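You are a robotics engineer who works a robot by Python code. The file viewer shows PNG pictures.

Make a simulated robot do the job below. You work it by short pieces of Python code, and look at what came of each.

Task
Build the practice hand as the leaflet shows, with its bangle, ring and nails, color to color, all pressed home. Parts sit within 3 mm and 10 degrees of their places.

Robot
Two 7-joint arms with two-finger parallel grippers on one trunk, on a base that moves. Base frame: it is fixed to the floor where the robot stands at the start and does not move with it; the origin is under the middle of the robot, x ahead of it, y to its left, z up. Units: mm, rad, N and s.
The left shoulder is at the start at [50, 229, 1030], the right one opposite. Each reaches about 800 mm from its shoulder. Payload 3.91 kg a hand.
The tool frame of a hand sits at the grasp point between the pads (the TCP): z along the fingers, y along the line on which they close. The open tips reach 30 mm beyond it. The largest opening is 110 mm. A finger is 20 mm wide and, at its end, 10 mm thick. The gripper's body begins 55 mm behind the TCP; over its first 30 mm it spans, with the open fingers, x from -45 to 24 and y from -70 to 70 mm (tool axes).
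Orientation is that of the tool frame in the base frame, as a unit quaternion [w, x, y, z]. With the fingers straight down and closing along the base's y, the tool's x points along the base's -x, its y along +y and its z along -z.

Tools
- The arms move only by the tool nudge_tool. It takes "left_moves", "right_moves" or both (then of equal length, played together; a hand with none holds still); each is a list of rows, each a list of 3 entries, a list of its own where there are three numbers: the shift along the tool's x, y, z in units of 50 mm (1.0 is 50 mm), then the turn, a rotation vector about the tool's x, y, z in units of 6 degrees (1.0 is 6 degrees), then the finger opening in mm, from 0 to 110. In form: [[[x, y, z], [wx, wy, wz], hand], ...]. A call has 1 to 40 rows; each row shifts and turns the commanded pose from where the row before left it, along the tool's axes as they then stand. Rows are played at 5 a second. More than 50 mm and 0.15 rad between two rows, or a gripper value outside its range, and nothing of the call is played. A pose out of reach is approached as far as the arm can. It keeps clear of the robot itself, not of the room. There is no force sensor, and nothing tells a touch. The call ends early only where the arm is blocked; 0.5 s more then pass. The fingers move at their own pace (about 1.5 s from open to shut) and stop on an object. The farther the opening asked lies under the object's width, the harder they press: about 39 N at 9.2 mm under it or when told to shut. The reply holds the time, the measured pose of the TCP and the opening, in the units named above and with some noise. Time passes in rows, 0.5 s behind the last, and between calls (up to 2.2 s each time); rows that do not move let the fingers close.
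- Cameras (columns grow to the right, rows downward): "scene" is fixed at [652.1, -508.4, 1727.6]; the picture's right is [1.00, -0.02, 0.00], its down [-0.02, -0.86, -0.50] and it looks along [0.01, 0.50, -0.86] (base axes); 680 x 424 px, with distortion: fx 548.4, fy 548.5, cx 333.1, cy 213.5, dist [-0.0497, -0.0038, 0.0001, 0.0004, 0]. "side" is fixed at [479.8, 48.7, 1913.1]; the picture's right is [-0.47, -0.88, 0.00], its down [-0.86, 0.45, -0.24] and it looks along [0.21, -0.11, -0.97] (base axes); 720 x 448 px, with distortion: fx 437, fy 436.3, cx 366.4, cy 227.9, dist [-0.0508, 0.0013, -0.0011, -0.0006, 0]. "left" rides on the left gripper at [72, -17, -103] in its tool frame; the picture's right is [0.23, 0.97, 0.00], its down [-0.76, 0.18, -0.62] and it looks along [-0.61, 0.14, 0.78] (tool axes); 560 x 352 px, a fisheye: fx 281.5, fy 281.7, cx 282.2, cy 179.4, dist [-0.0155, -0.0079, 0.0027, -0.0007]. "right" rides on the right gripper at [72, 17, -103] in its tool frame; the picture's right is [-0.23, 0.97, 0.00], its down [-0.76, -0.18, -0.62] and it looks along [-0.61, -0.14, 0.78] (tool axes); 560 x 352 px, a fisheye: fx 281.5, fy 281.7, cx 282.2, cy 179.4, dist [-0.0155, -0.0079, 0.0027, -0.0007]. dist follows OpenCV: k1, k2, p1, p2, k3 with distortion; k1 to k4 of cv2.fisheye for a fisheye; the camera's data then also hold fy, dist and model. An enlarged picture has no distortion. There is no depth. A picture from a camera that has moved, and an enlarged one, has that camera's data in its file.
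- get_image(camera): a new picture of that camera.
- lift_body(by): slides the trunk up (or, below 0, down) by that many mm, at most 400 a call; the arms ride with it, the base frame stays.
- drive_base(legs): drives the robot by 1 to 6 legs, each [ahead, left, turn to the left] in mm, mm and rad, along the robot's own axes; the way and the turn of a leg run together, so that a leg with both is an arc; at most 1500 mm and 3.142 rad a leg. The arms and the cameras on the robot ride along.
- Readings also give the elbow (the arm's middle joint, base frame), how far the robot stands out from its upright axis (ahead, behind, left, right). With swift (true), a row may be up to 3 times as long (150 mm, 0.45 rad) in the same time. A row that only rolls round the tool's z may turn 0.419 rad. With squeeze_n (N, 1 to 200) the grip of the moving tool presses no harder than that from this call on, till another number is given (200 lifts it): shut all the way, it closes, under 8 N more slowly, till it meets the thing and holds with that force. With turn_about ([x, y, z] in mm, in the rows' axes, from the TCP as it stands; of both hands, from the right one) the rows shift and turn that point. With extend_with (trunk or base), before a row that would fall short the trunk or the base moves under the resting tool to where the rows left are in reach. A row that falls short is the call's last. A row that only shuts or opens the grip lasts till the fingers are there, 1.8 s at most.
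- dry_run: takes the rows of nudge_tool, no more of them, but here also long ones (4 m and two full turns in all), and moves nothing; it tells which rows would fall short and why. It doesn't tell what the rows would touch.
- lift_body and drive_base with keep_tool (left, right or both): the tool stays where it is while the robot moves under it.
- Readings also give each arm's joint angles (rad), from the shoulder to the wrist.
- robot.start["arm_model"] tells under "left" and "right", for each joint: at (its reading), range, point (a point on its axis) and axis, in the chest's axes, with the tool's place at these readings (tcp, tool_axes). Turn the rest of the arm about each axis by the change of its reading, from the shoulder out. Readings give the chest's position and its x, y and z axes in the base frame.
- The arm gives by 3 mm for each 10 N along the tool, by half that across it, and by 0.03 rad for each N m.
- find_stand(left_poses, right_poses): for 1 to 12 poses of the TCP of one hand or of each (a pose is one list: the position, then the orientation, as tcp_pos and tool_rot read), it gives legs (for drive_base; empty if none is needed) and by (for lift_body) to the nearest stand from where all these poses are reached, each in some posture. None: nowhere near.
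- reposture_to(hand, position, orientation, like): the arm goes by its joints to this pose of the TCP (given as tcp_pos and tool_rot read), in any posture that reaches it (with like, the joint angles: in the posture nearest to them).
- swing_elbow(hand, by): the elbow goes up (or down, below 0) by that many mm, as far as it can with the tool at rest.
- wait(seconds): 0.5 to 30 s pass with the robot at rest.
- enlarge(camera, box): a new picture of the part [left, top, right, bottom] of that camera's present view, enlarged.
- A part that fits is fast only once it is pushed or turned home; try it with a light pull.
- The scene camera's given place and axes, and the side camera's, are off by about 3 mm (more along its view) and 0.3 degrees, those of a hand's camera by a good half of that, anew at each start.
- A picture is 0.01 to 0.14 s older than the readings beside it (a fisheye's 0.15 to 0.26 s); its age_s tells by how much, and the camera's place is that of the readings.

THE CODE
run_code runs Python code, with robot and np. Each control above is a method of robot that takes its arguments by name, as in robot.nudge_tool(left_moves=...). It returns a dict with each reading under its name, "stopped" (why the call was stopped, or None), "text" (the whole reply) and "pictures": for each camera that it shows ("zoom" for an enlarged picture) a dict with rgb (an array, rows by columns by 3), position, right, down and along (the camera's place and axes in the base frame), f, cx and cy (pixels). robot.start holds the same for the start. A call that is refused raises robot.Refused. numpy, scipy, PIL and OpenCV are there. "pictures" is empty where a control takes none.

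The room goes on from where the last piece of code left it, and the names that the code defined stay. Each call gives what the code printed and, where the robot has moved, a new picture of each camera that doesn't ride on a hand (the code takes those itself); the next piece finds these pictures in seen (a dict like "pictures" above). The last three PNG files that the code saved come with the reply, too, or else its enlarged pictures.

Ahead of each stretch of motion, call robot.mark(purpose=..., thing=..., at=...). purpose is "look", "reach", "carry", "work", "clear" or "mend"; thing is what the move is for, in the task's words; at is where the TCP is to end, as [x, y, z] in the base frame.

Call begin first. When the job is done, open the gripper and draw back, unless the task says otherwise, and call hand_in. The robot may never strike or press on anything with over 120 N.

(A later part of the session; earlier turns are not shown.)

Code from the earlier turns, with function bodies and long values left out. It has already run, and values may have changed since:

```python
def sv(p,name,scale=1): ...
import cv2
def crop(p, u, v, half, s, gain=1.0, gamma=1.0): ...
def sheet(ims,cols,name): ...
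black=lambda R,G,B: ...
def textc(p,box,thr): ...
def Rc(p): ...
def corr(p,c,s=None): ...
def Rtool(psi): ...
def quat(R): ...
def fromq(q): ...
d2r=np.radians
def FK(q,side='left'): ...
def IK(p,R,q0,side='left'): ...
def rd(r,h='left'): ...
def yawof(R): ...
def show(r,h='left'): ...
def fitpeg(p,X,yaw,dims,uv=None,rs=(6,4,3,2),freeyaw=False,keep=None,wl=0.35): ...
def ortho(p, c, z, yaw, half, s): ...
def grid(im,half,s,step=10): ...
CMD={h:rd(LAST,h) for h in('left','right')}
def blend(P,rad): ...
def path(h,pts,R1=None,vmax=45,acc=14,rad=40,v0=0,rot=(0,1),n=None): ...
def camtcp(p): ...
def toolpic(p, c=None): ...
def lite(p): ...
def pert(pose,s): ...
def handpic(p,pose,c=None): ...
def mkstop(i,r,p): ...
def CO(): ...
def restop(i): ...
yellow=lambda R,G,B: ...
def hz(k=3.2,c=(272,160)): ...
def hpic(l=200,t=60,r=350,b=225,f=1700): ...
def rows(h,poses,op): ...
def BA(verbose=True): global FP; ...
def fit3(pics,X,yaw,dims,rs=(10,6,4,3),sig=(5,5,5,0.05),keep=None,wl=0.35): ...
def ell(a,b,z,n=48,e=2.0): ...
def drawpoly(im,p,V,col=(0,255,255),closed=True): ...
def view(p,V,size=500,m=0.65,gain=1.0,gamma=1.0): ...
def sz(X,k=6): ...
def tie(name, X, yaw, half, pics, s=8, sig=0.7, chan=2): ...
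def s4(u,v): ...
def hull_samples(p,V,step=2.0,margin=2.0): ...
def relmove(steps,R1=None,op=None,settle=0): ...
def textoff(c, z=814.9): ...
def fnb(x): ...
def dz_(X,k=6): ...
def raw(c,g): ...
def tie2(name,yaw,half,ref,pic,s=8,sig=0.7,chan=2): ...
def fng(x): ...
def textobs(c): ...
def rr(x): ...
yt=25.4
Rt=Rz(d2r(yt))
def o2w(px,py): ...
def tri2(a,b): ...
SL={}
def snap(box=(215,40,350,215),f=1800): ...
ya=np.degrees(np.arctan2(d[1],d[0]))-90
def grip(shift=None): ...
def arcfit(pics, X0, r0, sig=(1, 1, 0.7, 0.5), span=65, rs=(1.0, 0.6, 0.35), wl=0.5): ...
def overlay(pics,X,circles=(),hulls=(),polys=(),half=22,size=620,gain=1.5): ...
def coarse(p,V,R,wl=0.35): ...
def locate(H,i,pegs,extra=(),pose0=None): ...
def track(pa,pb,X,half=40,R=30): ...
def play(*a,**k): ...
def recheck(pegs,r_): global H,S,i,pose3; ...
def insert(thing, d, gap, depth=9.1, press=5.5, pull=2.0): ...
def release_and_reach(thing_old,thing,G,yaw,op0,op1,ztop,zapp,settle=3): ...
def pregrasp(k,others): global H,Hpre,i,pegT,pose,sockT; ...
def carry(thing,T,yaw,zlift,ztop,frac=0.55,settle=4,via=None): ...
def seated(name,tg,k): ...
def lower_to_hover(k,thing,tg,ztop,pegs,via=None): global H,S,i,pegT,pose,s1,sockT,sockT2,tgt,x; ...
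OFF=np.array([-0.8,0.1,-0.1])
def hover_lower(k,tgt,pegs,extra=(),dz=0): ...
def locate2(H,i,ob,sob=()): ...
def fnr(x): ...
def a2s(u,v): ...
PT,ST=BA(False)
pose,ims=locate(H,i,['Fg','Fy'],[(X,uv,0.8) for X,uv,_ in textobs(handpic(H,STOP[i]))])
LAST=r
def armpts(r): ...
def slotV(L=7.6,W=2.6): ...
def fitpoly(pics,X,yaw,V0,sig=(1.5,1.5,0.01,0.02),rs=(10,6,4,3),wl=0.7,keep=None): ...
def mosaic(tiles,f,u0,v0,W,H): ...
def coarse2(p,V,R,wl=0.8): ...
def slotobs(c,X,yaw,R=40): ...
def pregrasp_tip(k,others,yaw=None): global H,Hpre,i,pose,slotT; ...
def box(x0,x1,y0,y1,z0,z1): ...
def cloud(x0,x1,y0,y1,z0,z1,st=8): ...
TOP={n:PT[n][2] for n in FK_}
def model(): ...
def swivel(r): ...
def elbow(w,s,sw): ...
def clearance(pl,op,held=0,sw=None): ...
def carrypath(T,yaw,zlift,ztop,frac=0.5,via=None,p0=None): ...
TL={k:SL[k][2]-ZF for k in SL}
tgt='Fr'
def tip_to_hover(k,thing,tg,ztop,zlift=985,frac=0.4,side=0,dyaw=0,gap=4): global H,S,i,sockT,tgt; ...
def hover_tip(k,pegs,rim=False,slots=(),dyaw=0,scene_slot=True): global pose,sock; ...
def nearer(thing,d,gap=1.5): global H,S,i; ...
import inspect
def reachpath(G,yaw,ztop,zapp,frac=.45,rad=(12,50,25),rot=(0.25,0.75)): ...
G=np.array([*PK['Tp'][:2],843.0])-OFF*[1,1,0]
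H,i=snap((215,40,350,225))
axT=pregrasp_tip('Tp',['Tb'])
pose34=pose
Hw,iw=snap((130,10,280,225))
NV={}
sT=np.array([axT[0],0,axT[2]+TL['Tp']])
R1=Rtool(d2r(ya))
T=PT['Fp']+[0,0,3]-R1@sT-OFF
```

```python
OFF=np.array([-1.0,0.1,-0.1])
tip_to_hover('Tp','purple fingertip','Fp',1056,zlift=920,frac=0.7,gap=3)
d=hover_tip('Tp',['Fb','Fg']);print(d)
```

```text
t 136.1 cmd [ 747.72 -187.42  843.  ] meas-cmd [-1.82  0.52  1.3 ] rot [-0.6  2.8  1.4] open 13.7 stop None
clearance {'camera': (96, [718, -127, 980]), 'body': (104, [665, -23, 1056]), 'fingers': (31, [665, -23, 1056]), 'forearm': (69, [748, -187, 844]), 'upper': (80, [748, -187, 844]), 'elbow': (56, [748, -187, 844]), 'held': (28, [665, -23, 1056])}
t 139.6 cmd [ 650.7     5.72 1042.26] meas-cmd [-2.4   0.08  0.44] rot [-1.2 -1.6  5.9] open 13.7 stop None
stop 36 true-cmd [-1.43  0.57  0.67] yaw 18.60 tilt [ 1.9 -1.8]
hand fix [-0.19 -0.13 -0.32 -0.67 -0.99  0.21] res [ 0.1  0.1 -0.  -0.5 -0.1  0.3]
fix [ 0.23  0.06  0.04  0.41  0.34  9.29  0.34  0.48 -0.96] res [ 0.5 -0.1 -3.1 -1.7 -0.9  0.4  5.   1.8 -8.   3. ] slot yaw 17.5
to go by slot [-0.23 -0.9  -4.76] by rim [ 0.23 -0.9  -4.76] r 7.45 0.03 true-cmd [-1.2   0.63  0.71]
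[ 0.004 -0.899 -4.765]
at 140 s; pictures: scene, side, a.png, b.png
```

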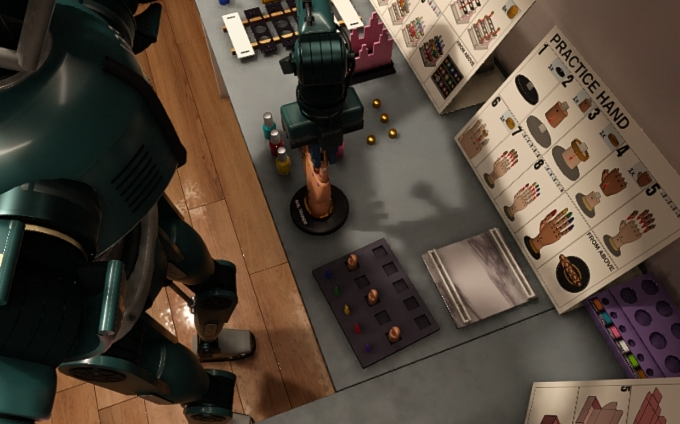

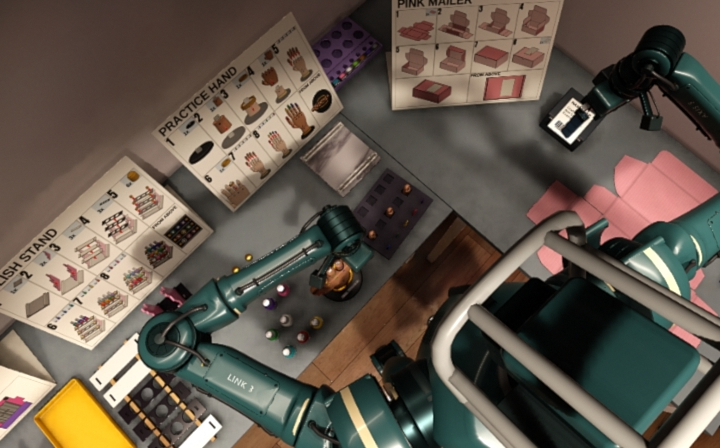

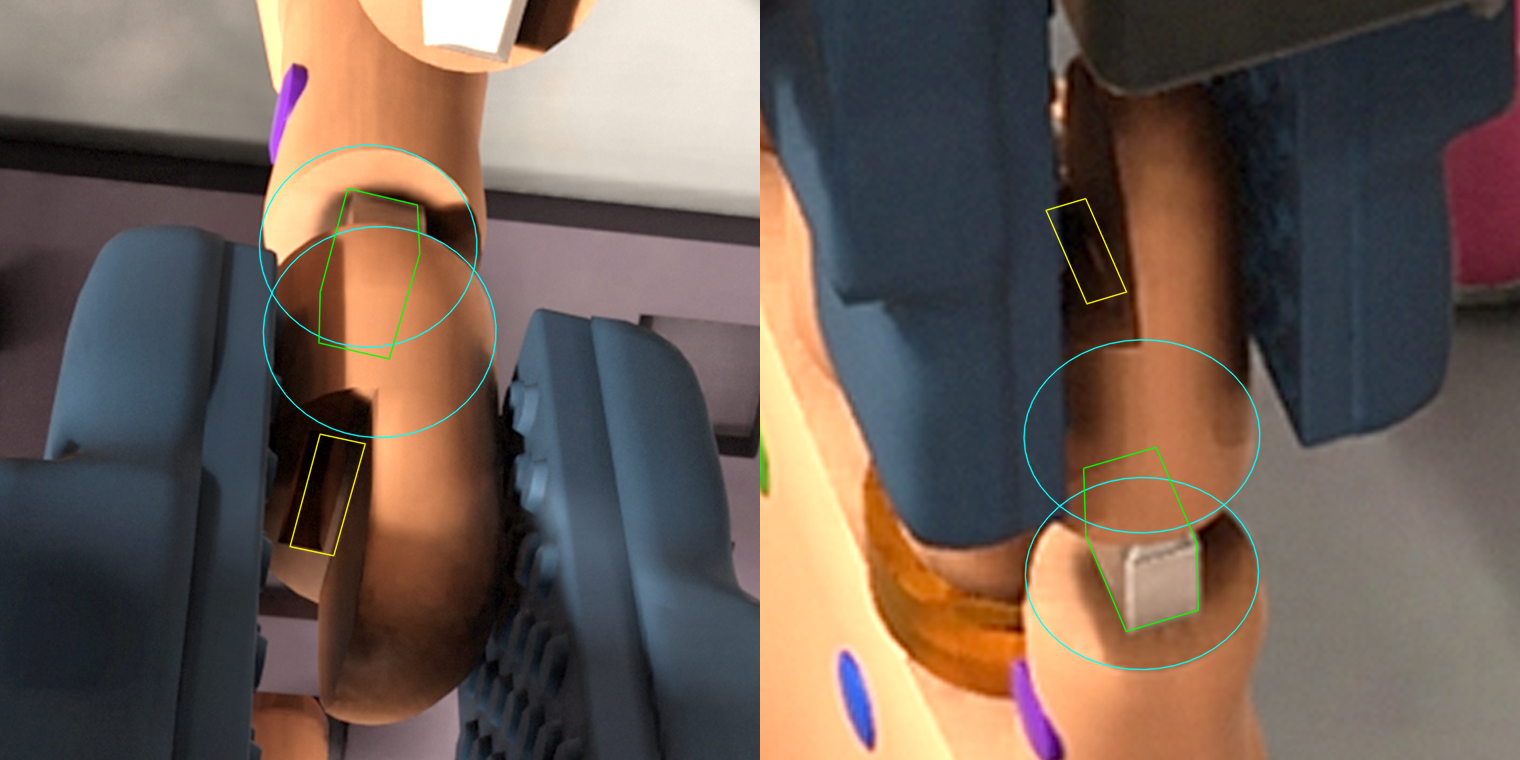

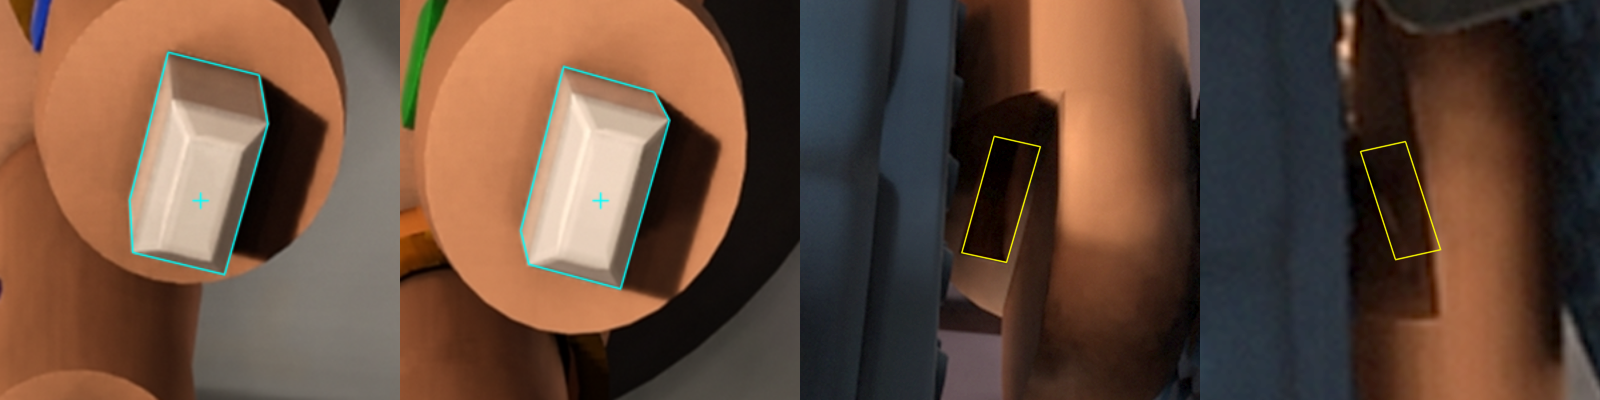

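```python
d=hover_tip('Tp',['Fb','Fg'],scene_slot=False);print(d)
```

```text
hand fix [-0.19 -0.13 -0.32 -0.67 -0.99  0.21] res [ 0.1  0.1 -0.  -0.5 -0.1  0.3]
fix [-0.18 -0.14 -0.37 -0.67 -0.97  0.15 -0.1  -0.02 -0.03] res [ 0.1  0.1 -0.  -0.4 -0.   0.3  0.  -0. ] slot yaw 17.5
to go by slot [ 0.49 -0.13 -3.43] by rim [ 0.37 -0.32 -3.43] r 7.46 0.03 true-cmd [-1.62  0.43  0.3 ]
[ 0.431 -0.223 -3.429]
at 140 s; pictures: a.png, b.png
```

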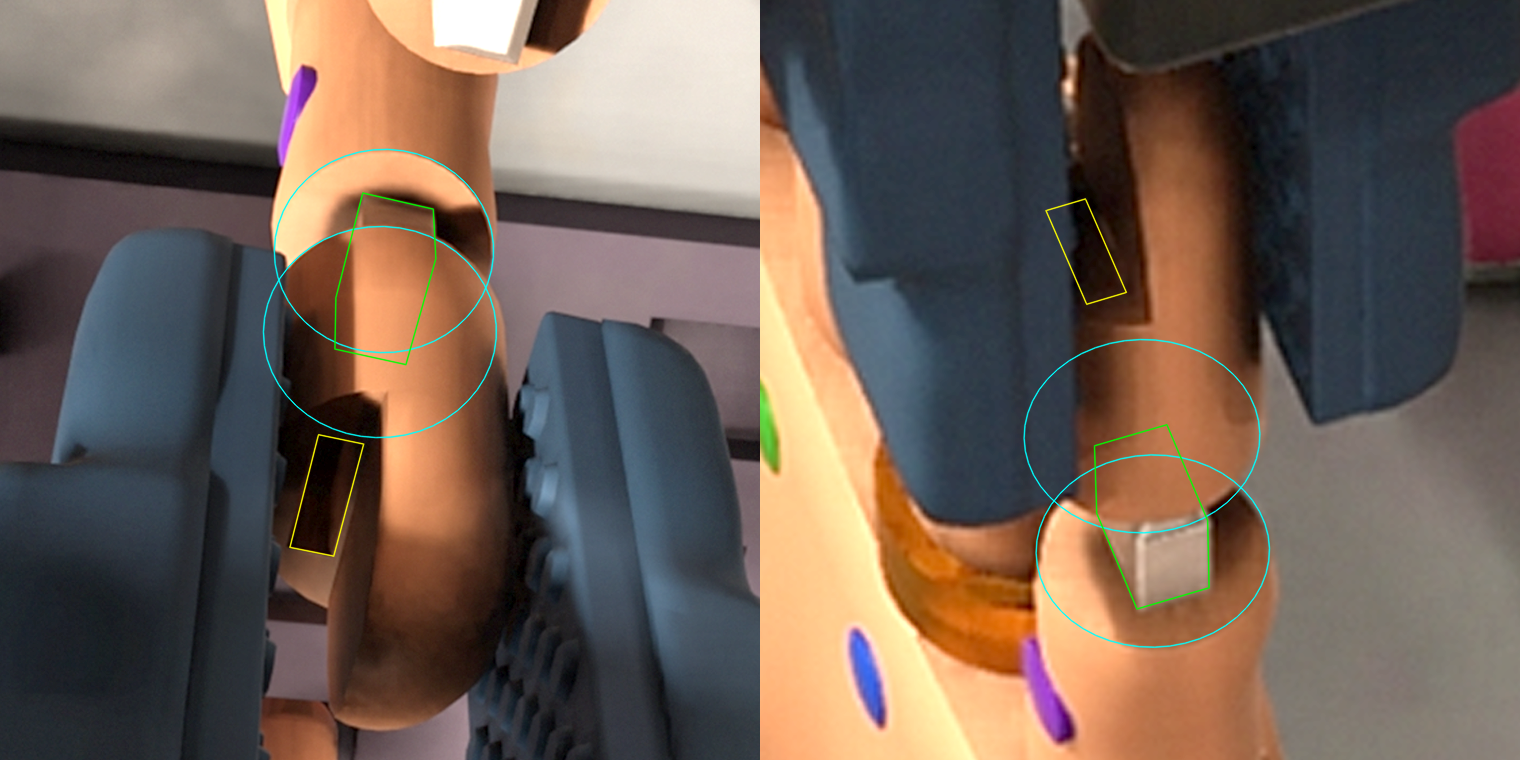

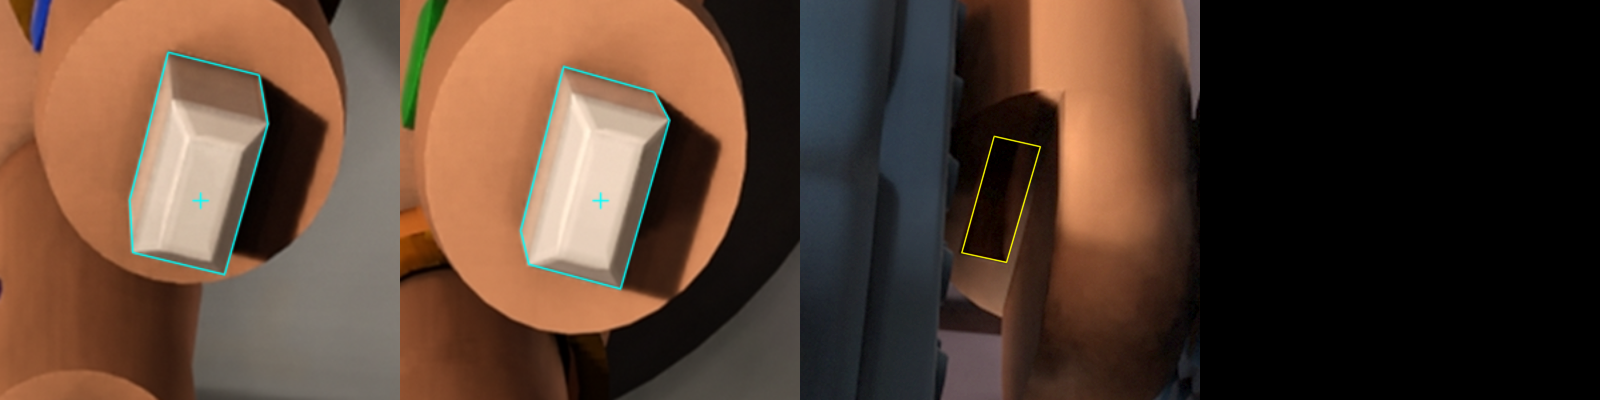

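```python
ok=insert('purple fingertip',[0.35,-0.42],3.9);print(ok,CMD['left'][0],rd(LAST)[0])
H,i=snap((200,10,350,215));S=sz(PT[tgt]+[0,0,5])
sheet([cv2.resize(H['rgb'],None,fx=.6,fy=.6),crop(S,340,212,(110,150),3.0,gain=1.4,gamma=0.8)['rgb']],2,'b.png')
```

```text
t 140.9 cmd [ 651.05    5.3  1033.36] meas-cmd [-1.05  0.4   0.04] rot [-1.2 -1.6  5.9] open 13.7 stop None
t 142.0 cmd [ 651.05    5.3  1023.76] meas-cmd [-1.45  0.3   5.54] rot [-1.2 -1.6  5.9] open 13.7 stop None
pressed: above expected seat by -0.40
t 142.9 cmd [ 651.05    5.3  1031.3 ] meas-cmd [-1.45  0.8  -1.8 ] rot [-1.2 -1.6  5.9] open 13.7 stop None
pulled: gave 0.20
True [ 651.049    5.303 1031.3  ] [ 649.6    6.1 1029.5]
stop 37 true-cmd [-0.76  0.36 -1.56] yaw 18.55 tilt [ 2.3 -1.8]
at 143 s; pictures: scene, side, b.png
```

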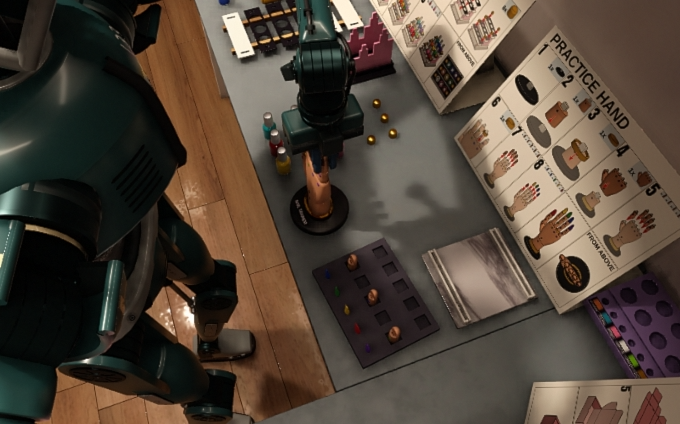

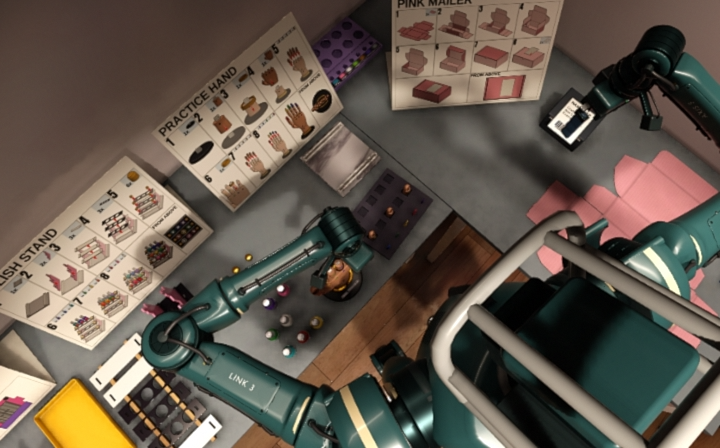

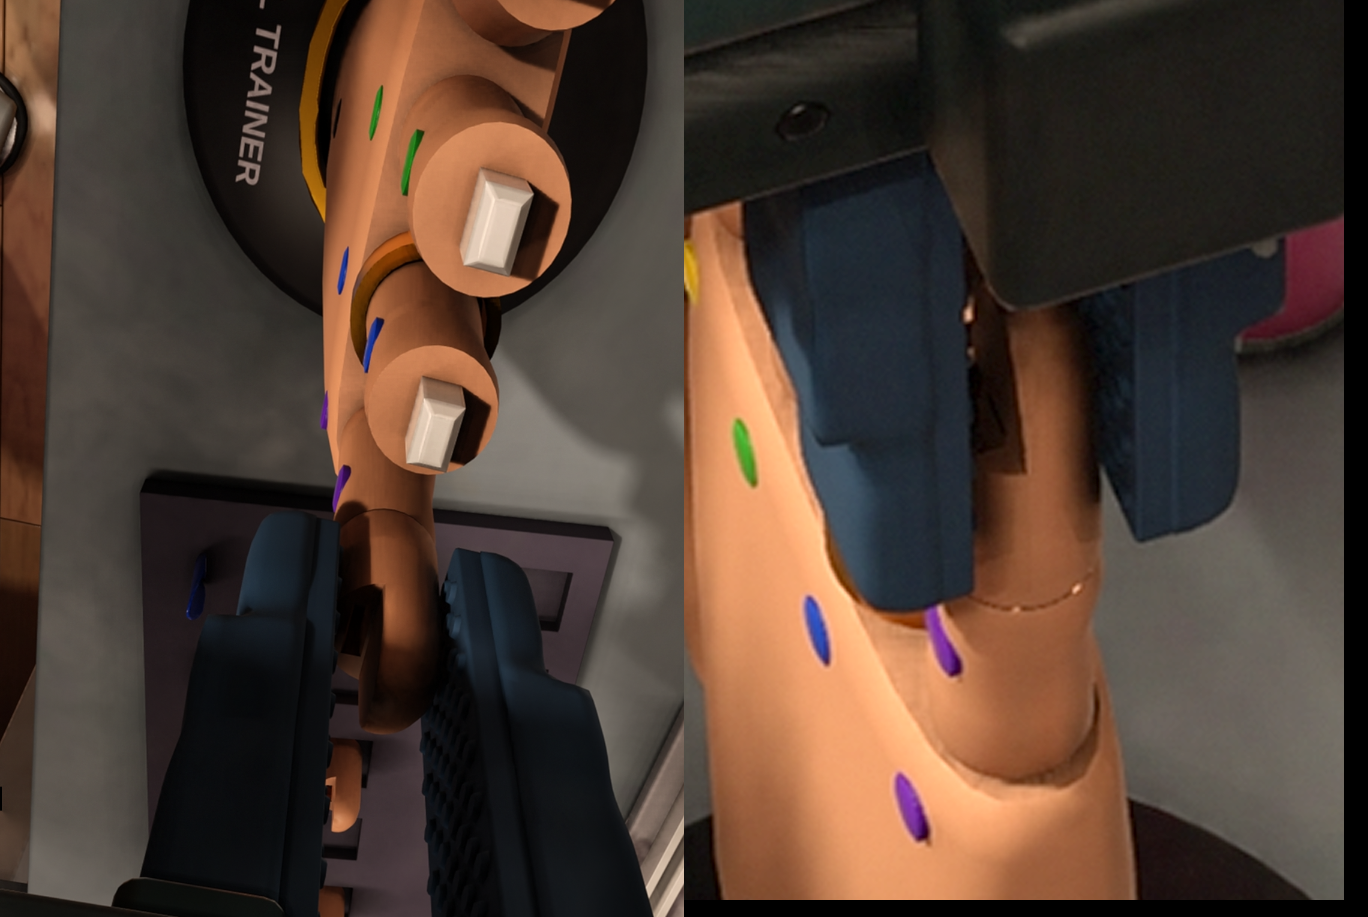

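```python
TOP['Fp']=1028.0
def go_tip(old,new,k,yaw,ztop,zapp,op0=29,op1=30,off=(-0.8,0.0),z=843.0,frac=.45,minc=12):
    G=np.array([*(SL[k]+Rt@[3.25,0,0])[:2],z])-[off[0],off[1],0]
    pl=reachpath(G,yaw,ztop,zapp,frac);o=clearance(pl,op0)
    assert min(o[k_][0] for k_ in('camera','body','forearm','elbow','upper'))>minc and o['fingers'][0]>2
    p0,R0=CMD['left'];robot.mark(purpose='clear',thing=old,at=list(map(float,p0)));play([(p0,R0)],op0,quiet=True)
    robot.mark(purpose='reach',thing=new,at=list(map(float,G)))
    print(' '.join(str(np.round(p).astype(int).tolist()) for p,R in pl))
    return play(pl+[pl[-1]]*4,[op0 if j<4 else op1 for j in range(len(pl)+4)])
r=go_tip('purple fingertip','blue fingertip','Tb',yt,1060,935)
H,i=snap((215,40,350,225));axT=pregrasp_tip('Tb',[])
Hw,iw=snap((130,10,280,225));NV[i]=(Hw,pose);sv(Hw,'b.png')
```

```text
clearance {'camera': (67, [728, -146, 934]), 'body': (56, [651, 5, 1033]), 'fingers': (3, [655, -3, 1055]), 'forearm': (36, [731, -153, 843]), 'upper': (98, [731, -153, 843]), 'elbow': (73, [731, -153, 843])}
[651, 5, 1037] [651, 5, 1051] [659, -11, 1059] [674, -39, 1055] [690, -70, 1040] [702, -96, 1013] [714, -118, 983] [725, -140, 952] [731, -152, 917] [731, -153, 885] [731, -153, 862] [731, -153, 848] [731, -153, 843]
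t 147.0 cmd [ 731.26 -152.6   843.  ] meas-cmd [-0.76  0.7  -2.1 ] rot [-5.1  3.2 -5.8] open 30.0 stop None
stop 38 true-cmd [-0.21  0.08 -2.09] yaw 25.16 tilt [-1.5 -4.1]
hand fix [ 0.1  -0.53  0.22 -0.09 -0.    0.03] res [-0.1  0.1]
axis in tool [ 0.74 -0.4  12.42] true-cmd [-0.1  -0.45 -1.88]
stop 39 true-cmd [-0.22  0.1  -2.09] yaw 25.16 tilt [-1.5 -4.2]
at 147 s; pictures: scene, side, a.png, b.png
```

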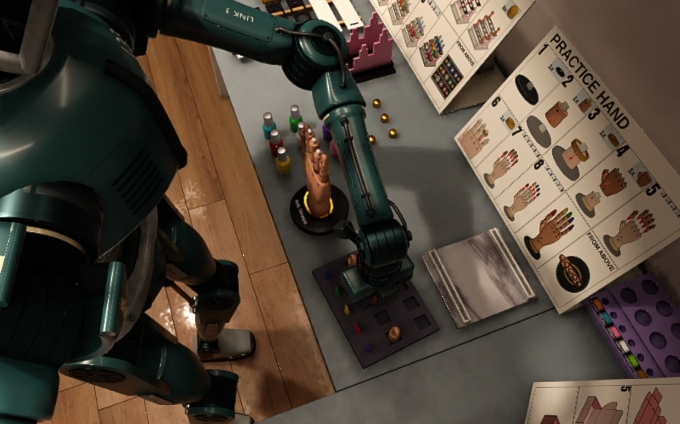

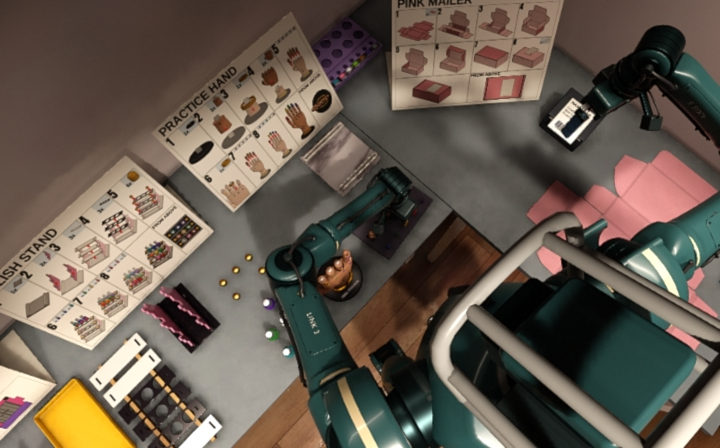

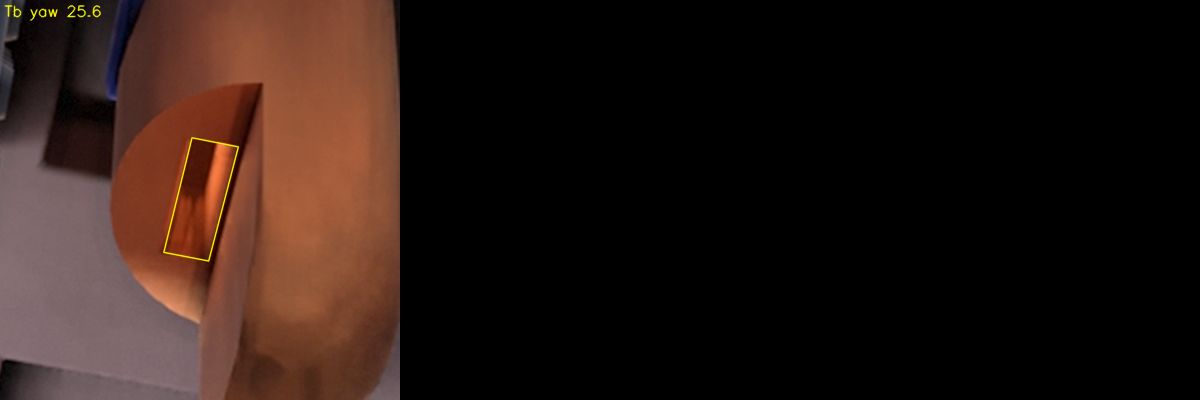

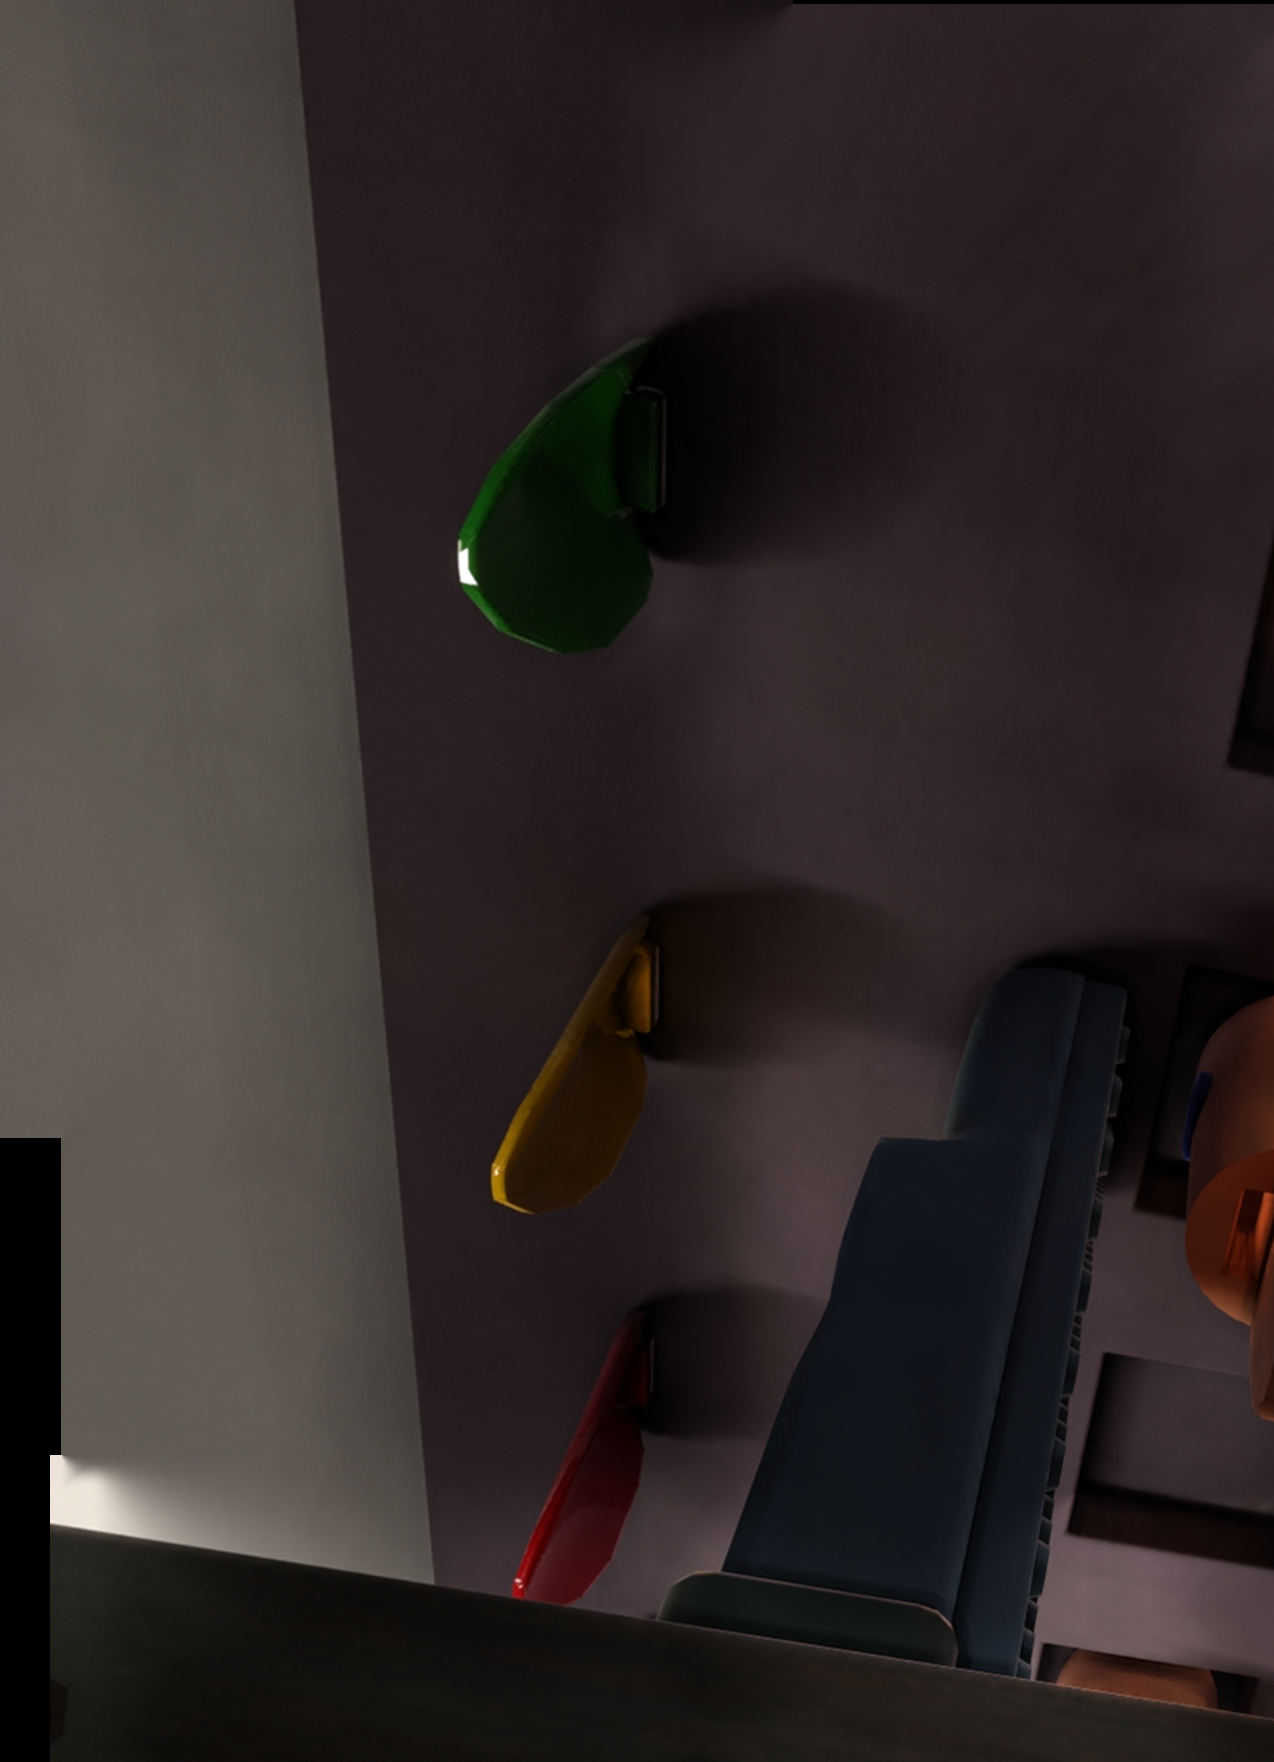

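```python
sT=np.array([axT[0],0,axT[2]+TL['Tb']]);R1=Rtool(d2r(ya));T=PT['Fb']+[0,0,3]-R1@sT-OFF;print(T)
pl=carrypath(T,ya,930,1078,.65);print(' '.join(str(np.round(p).astype(int).tolist()) for p,R in pl));o=clearance(pl[:-3],15,sT[2])
assert o['held'][0]>5 and o['fingers'][0]>5 and o['forearm'][0]>20
tip_to_hover('Tb','blue fingertip','Fb',1078,zlift=930,frac=0.65,gap=3)
d=hover_tip('Tb',['Fg','Fy'],scene_slot=False);print(d)
```

```text
[ 642.733   29.765 1049.947]
[731, -153, 848] [731, -153, 861] [731, -153, 882] [731, -151, 912] [725, -139, 946] [713, -116, 976] [702, -92, 1006] [690, -68, 1036] [677, -42, 1063] [662, -11, 1077] [650, 15, 1078] [643, 30, 1068] [643, 30, 1055] [643, 30, 1050]
clearance {'camera': (62, [713, -116, 976]), 'body': (81, [696, -80, 1021]), 'fingers': (16, [659, -4, 1077]), 'forearm': (32, [731, -153, 844]), 'upper': (90, [731, -153, 844]), 'elbow': (65, [731, -153, 844]), 'held': (8, [653, 9, 1078])}
t 147.8 cmd [ 731.26 -152.6   843.  ] meas-cmd [-0.66  0.7  -2.1 ] rot [-1.7  1.1  0.3] open 15.2 stop None
clearance {'camera': (62, [713, -116, 976]), 'body': (81, [696, -80, 1021]), 'fingers': (16, [659, -4, 1077]), 'forearm': (32, [731, -153, 844]), 'upper': (90, [731, -153, 844]), 'elbow': (65, [731, -153, 844]), 'held': (8, [653, 9, 1078])}
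t 151.5 cmd [ 642.73   29.77 1049.95] meas-cmd [-0.63  0.63 -2.55] rot [2.3 3.2 3.1] open 15.2 stop None
stop 40 true-cmd [-1.12  0.9  -1.38] yaw 18.32 tilt [-3.2  2. ]
hand fix [ 0.58 -0.29  0.14  0.36 -0.85 -0.8 ] res [ 0.2  0.  -0.2 -0.  -0.3  0.1  0.3  0.1]
fix [ 0.58 -0.29  0.14  0.36 -0.86 -0.87  0.18 -0.01  0.09] res [ 0.2  0.  -0.2 -0.  -0.3  0.   0.2  0.   0.   0.1] slot yaw 17.1
to go by slot [-0.3  -0.76 -1.77] by rim [-0.29 -0.87 -1.77] r 8.09 0.04 true-cmd [-0.54  0.6  -1.24]
[-0.293 -0.814 -1.768]
at 152 s; pictures: scene, side, a.png, b.png
```

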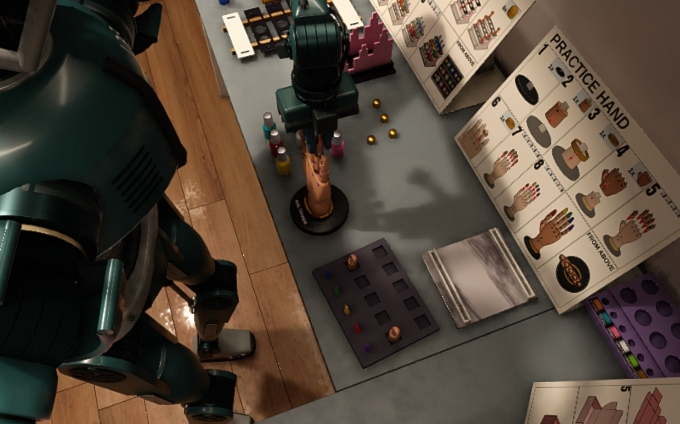

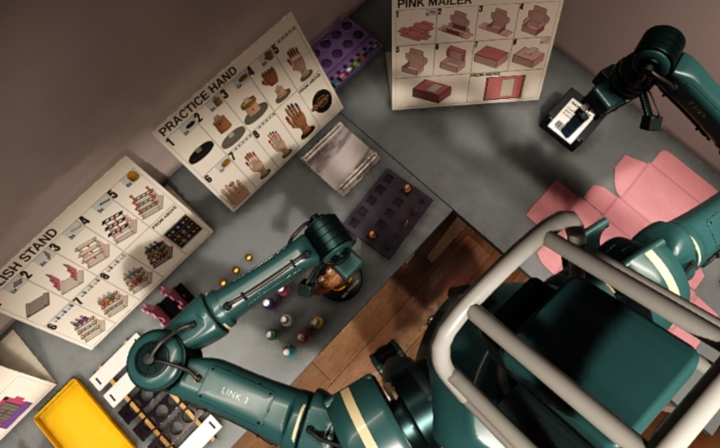

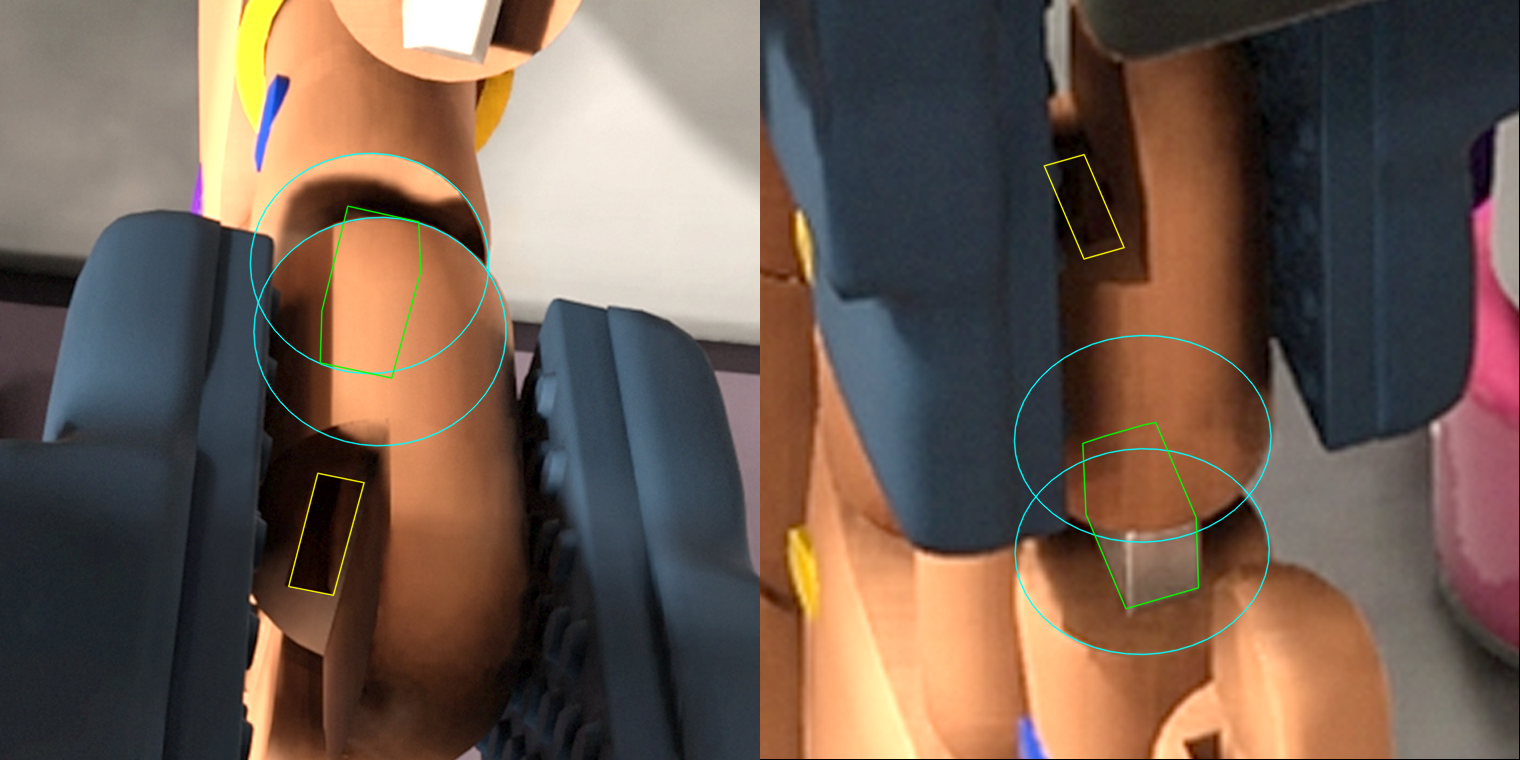

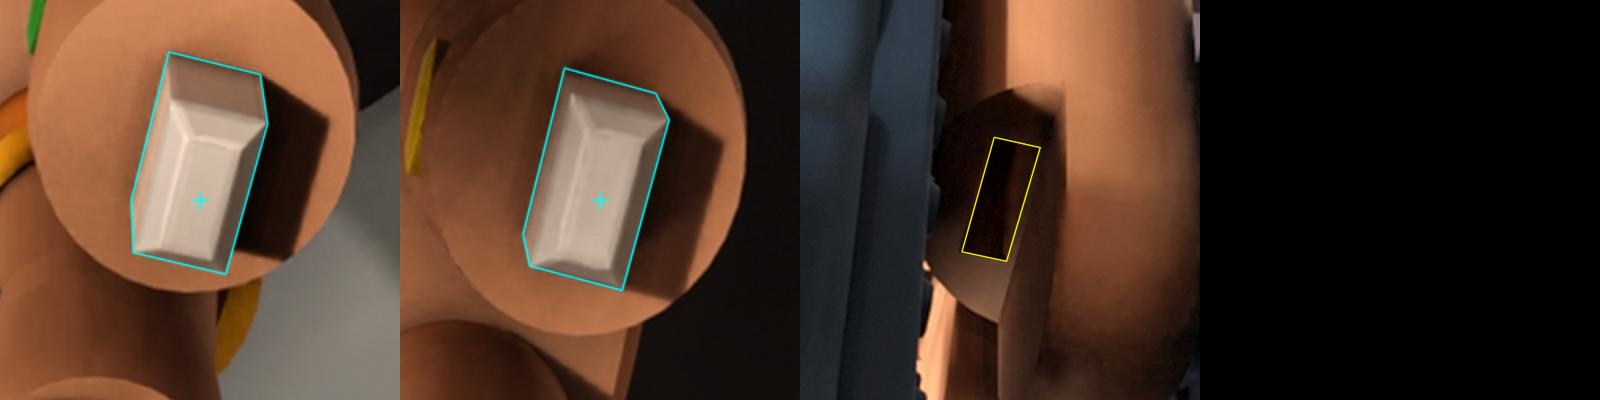

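```python
ok=insert('blue fingertip',[-0.22,-0.9],2.0);print(ok,CMD['left'][0],rd(LAST)[0])
H,i=snap((200,10,350,215));S=sz(PT[tgt]+[0,0,5])
sheet([cv2.resize(H['rgb'],None,fx=.6,fy=.6),crop(S,340,212,(110,150),3.0,gain=1.4,gamma=0.8)['rgb']],2,'b.png')
```

```text
t 152.6 cmd [ 642.51   28.87 1042.94] meas-cmd [-1.31  0.53 -0.84] rot [2.3 3.2 3.1] open 15.2 stop None
t 153.7 cmd [ 642.51   28.87 1033.35] meas-cmd [-0.11 -0.37  4.65] rot [5.6 0.9 3.1] open 15.2 stop None
pressed: above expected seat by 1.70
False [ 642.513   28.865 1033.347] [ 642.4   28.5 1038. ]
stop 41 true-cmd [-0.28 -0.49  4.24] yaw 18.37 tilt [-0.8  4.9]
at 154 s; pictures: scene, side, b.png
```

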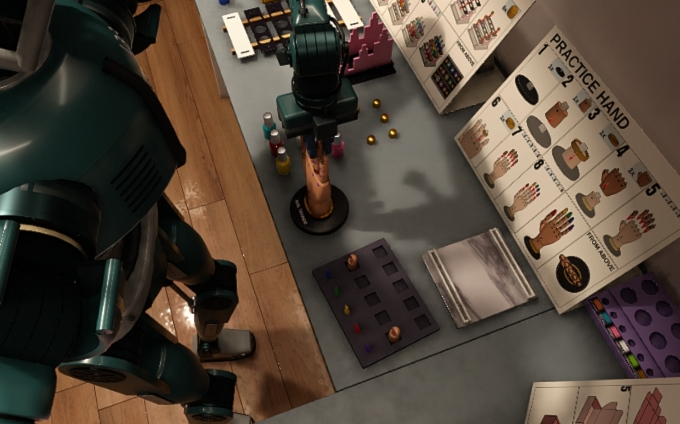

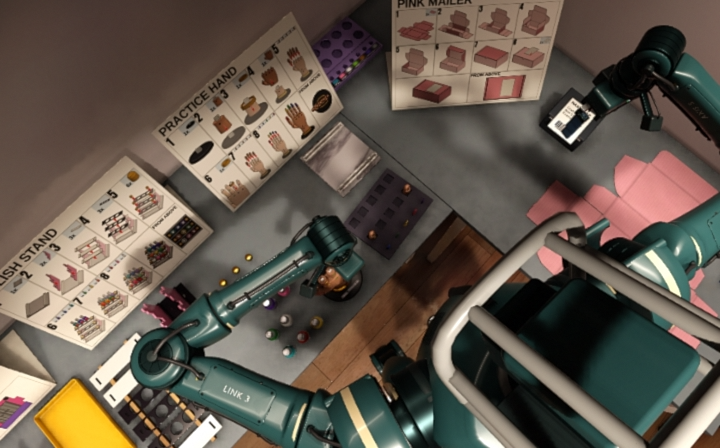

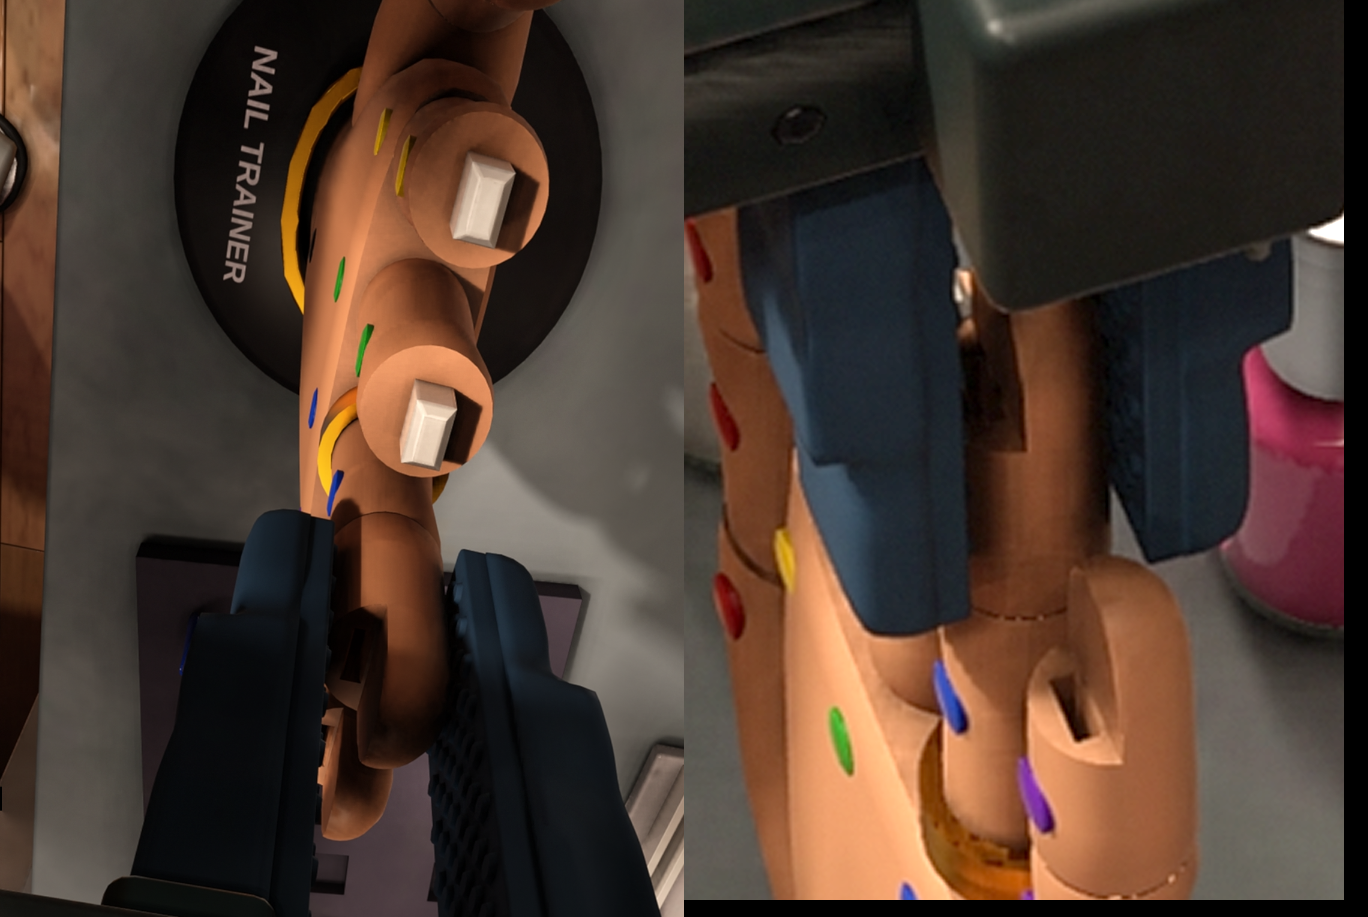

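```python
def pullcheck(thing,pull=2.0):
    z1=rd(LAST)[0][2];p=CMD['left'][0];robot.mark(purpose='work',thing='light pull: '+thing,at=[float(p[0]),float(p[1]),float(z1)])
    up=z1+pull-p[2];r=relmove([[0,0,up*.5],[0,0,up*.85],[0,0,up]],settle=1);g=rd(r)[0][2]-z1;print('pulled: gave %.2f'%g);return g
g=pullcheck('blue fingertip',3.0)
S=sz(PT[tgt]+[0,0,5]);sv(crop(S,340,212,(110,150),3.0,gain=1.4,gamma=0.8),'b.png')
```

```text
t 154.6 cmd [ 642.51   28.87 1041.  ] meas-cmd [-0.11  0.03 -2.9 ] rot [5.1 3.7 1.5] open 15.2 stop None
pulled: gave 0.10
at 155 s; pictures: scene, side, b.png
```

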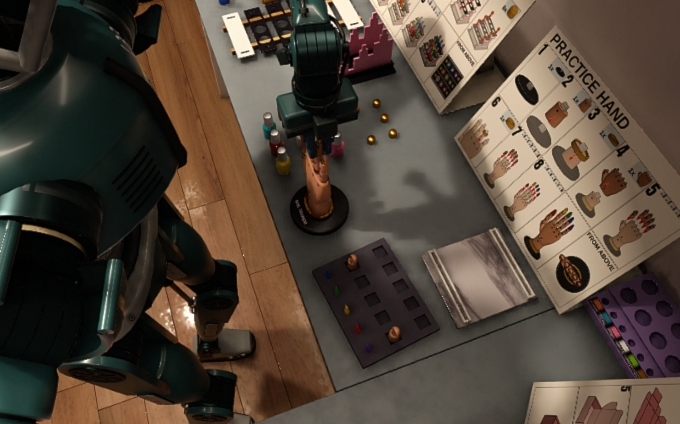

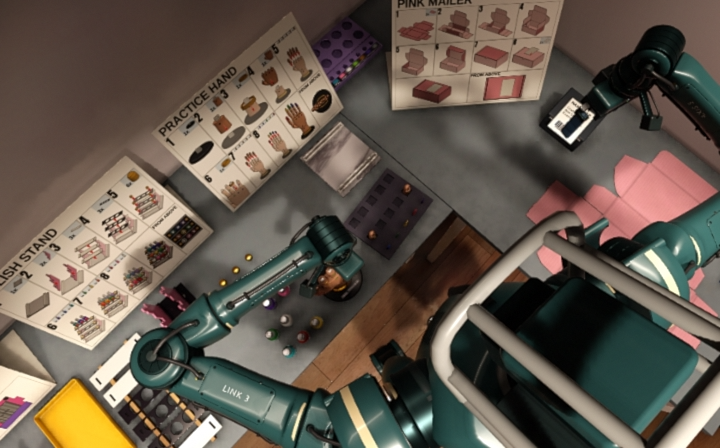

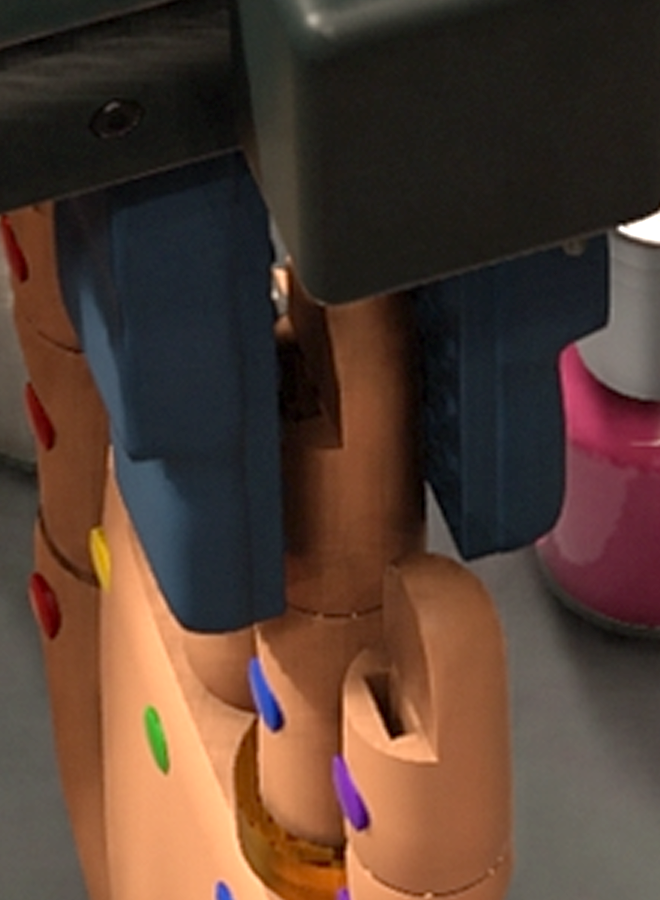

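```python
TOP['Fb']=1043.0
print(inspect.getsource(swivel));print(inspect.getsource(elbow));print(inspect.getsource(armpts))
print('swivel',swivel(LAST),armpts(LAST),{k:LAST[k] for k in LAST if 'elbow' in k or 'joint' in k})
G=np.array([*(SL['Ty']+Rt@[3.25,0,0])[:2],843.5])-[-0.6,0,0]
for yw in(45.4,60,):
  for sw in(None,swivel(LAST)+0.2,swivel(LAST)-0.2):
    pl=reachpath(G,yw,1076,1010,frac=.6);print(yw,sw);clearance(pl,30,sw=sw)
```

```text
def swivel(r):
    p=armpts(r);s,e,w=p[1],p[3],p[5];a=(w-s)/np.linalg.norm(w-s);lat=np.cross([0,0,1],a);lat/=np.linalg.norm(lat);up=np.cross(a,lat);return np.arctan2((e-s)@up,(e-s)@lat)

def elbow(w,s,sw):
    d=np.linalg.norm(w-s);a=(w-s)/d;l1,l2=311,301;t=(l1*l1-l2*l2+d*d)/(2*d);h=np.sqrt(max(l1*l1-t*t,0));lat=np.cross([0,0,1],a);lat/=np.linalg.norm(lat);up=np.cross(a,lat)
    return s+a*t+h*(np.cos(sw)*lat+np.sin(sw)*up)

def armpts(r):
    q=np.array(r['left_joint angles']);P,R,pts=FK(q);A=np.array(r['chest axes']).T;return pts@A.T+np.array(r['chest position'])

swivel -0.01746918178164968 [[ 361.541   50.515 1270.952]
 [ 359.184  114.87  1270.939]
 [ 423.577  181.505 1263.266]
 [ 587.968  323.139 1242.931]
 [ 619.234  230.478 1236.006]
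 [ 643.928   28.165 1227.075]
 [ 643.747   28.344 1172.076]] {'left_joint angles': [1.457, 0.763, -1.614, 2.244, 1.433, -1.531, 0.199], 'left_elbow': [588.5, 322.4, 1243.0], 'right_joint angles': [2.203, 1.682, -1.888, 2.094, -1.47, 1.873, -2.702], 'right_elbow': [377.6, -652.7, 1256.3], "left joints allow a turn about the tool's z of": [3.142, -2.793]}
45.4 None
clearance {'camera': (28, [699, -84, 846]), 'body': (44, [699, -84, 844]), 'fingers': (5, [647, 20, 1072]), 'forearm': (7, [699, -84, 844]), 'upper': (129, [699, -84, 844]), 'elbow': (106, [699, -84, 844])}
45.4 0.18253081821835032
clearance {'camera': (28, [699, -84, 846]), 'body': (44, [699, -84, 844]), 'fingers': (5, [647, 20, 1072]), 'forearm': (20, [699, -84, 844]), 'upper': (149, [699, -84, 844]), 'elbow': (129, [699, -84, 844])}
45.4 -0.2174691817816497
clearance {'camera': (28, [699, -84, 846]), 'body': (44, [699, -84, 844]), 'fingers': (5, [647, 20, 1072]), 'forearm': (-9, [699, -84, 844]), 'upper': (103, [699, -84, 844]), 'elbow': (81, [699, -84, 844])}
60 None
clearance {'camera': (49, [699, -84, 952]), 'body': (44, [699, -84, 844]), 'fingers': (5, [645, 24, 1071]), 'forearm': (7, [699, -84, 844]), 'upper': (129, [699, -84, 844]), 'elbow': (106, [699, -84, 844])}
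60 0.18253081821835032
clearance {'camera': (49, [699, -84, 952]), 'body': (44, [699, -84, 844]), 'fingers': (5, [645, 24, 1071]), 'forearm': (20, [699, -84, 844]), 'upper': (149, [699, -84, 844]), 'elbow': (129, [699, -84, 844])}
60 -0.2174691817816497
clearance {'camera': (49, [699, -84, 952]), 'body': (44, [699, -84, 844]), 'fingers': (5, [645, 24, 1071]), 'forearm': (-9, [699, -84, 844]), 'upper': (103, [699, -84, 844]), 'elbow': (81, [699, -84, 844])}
at 155 s; pictures: none, as the robot has not moved
```

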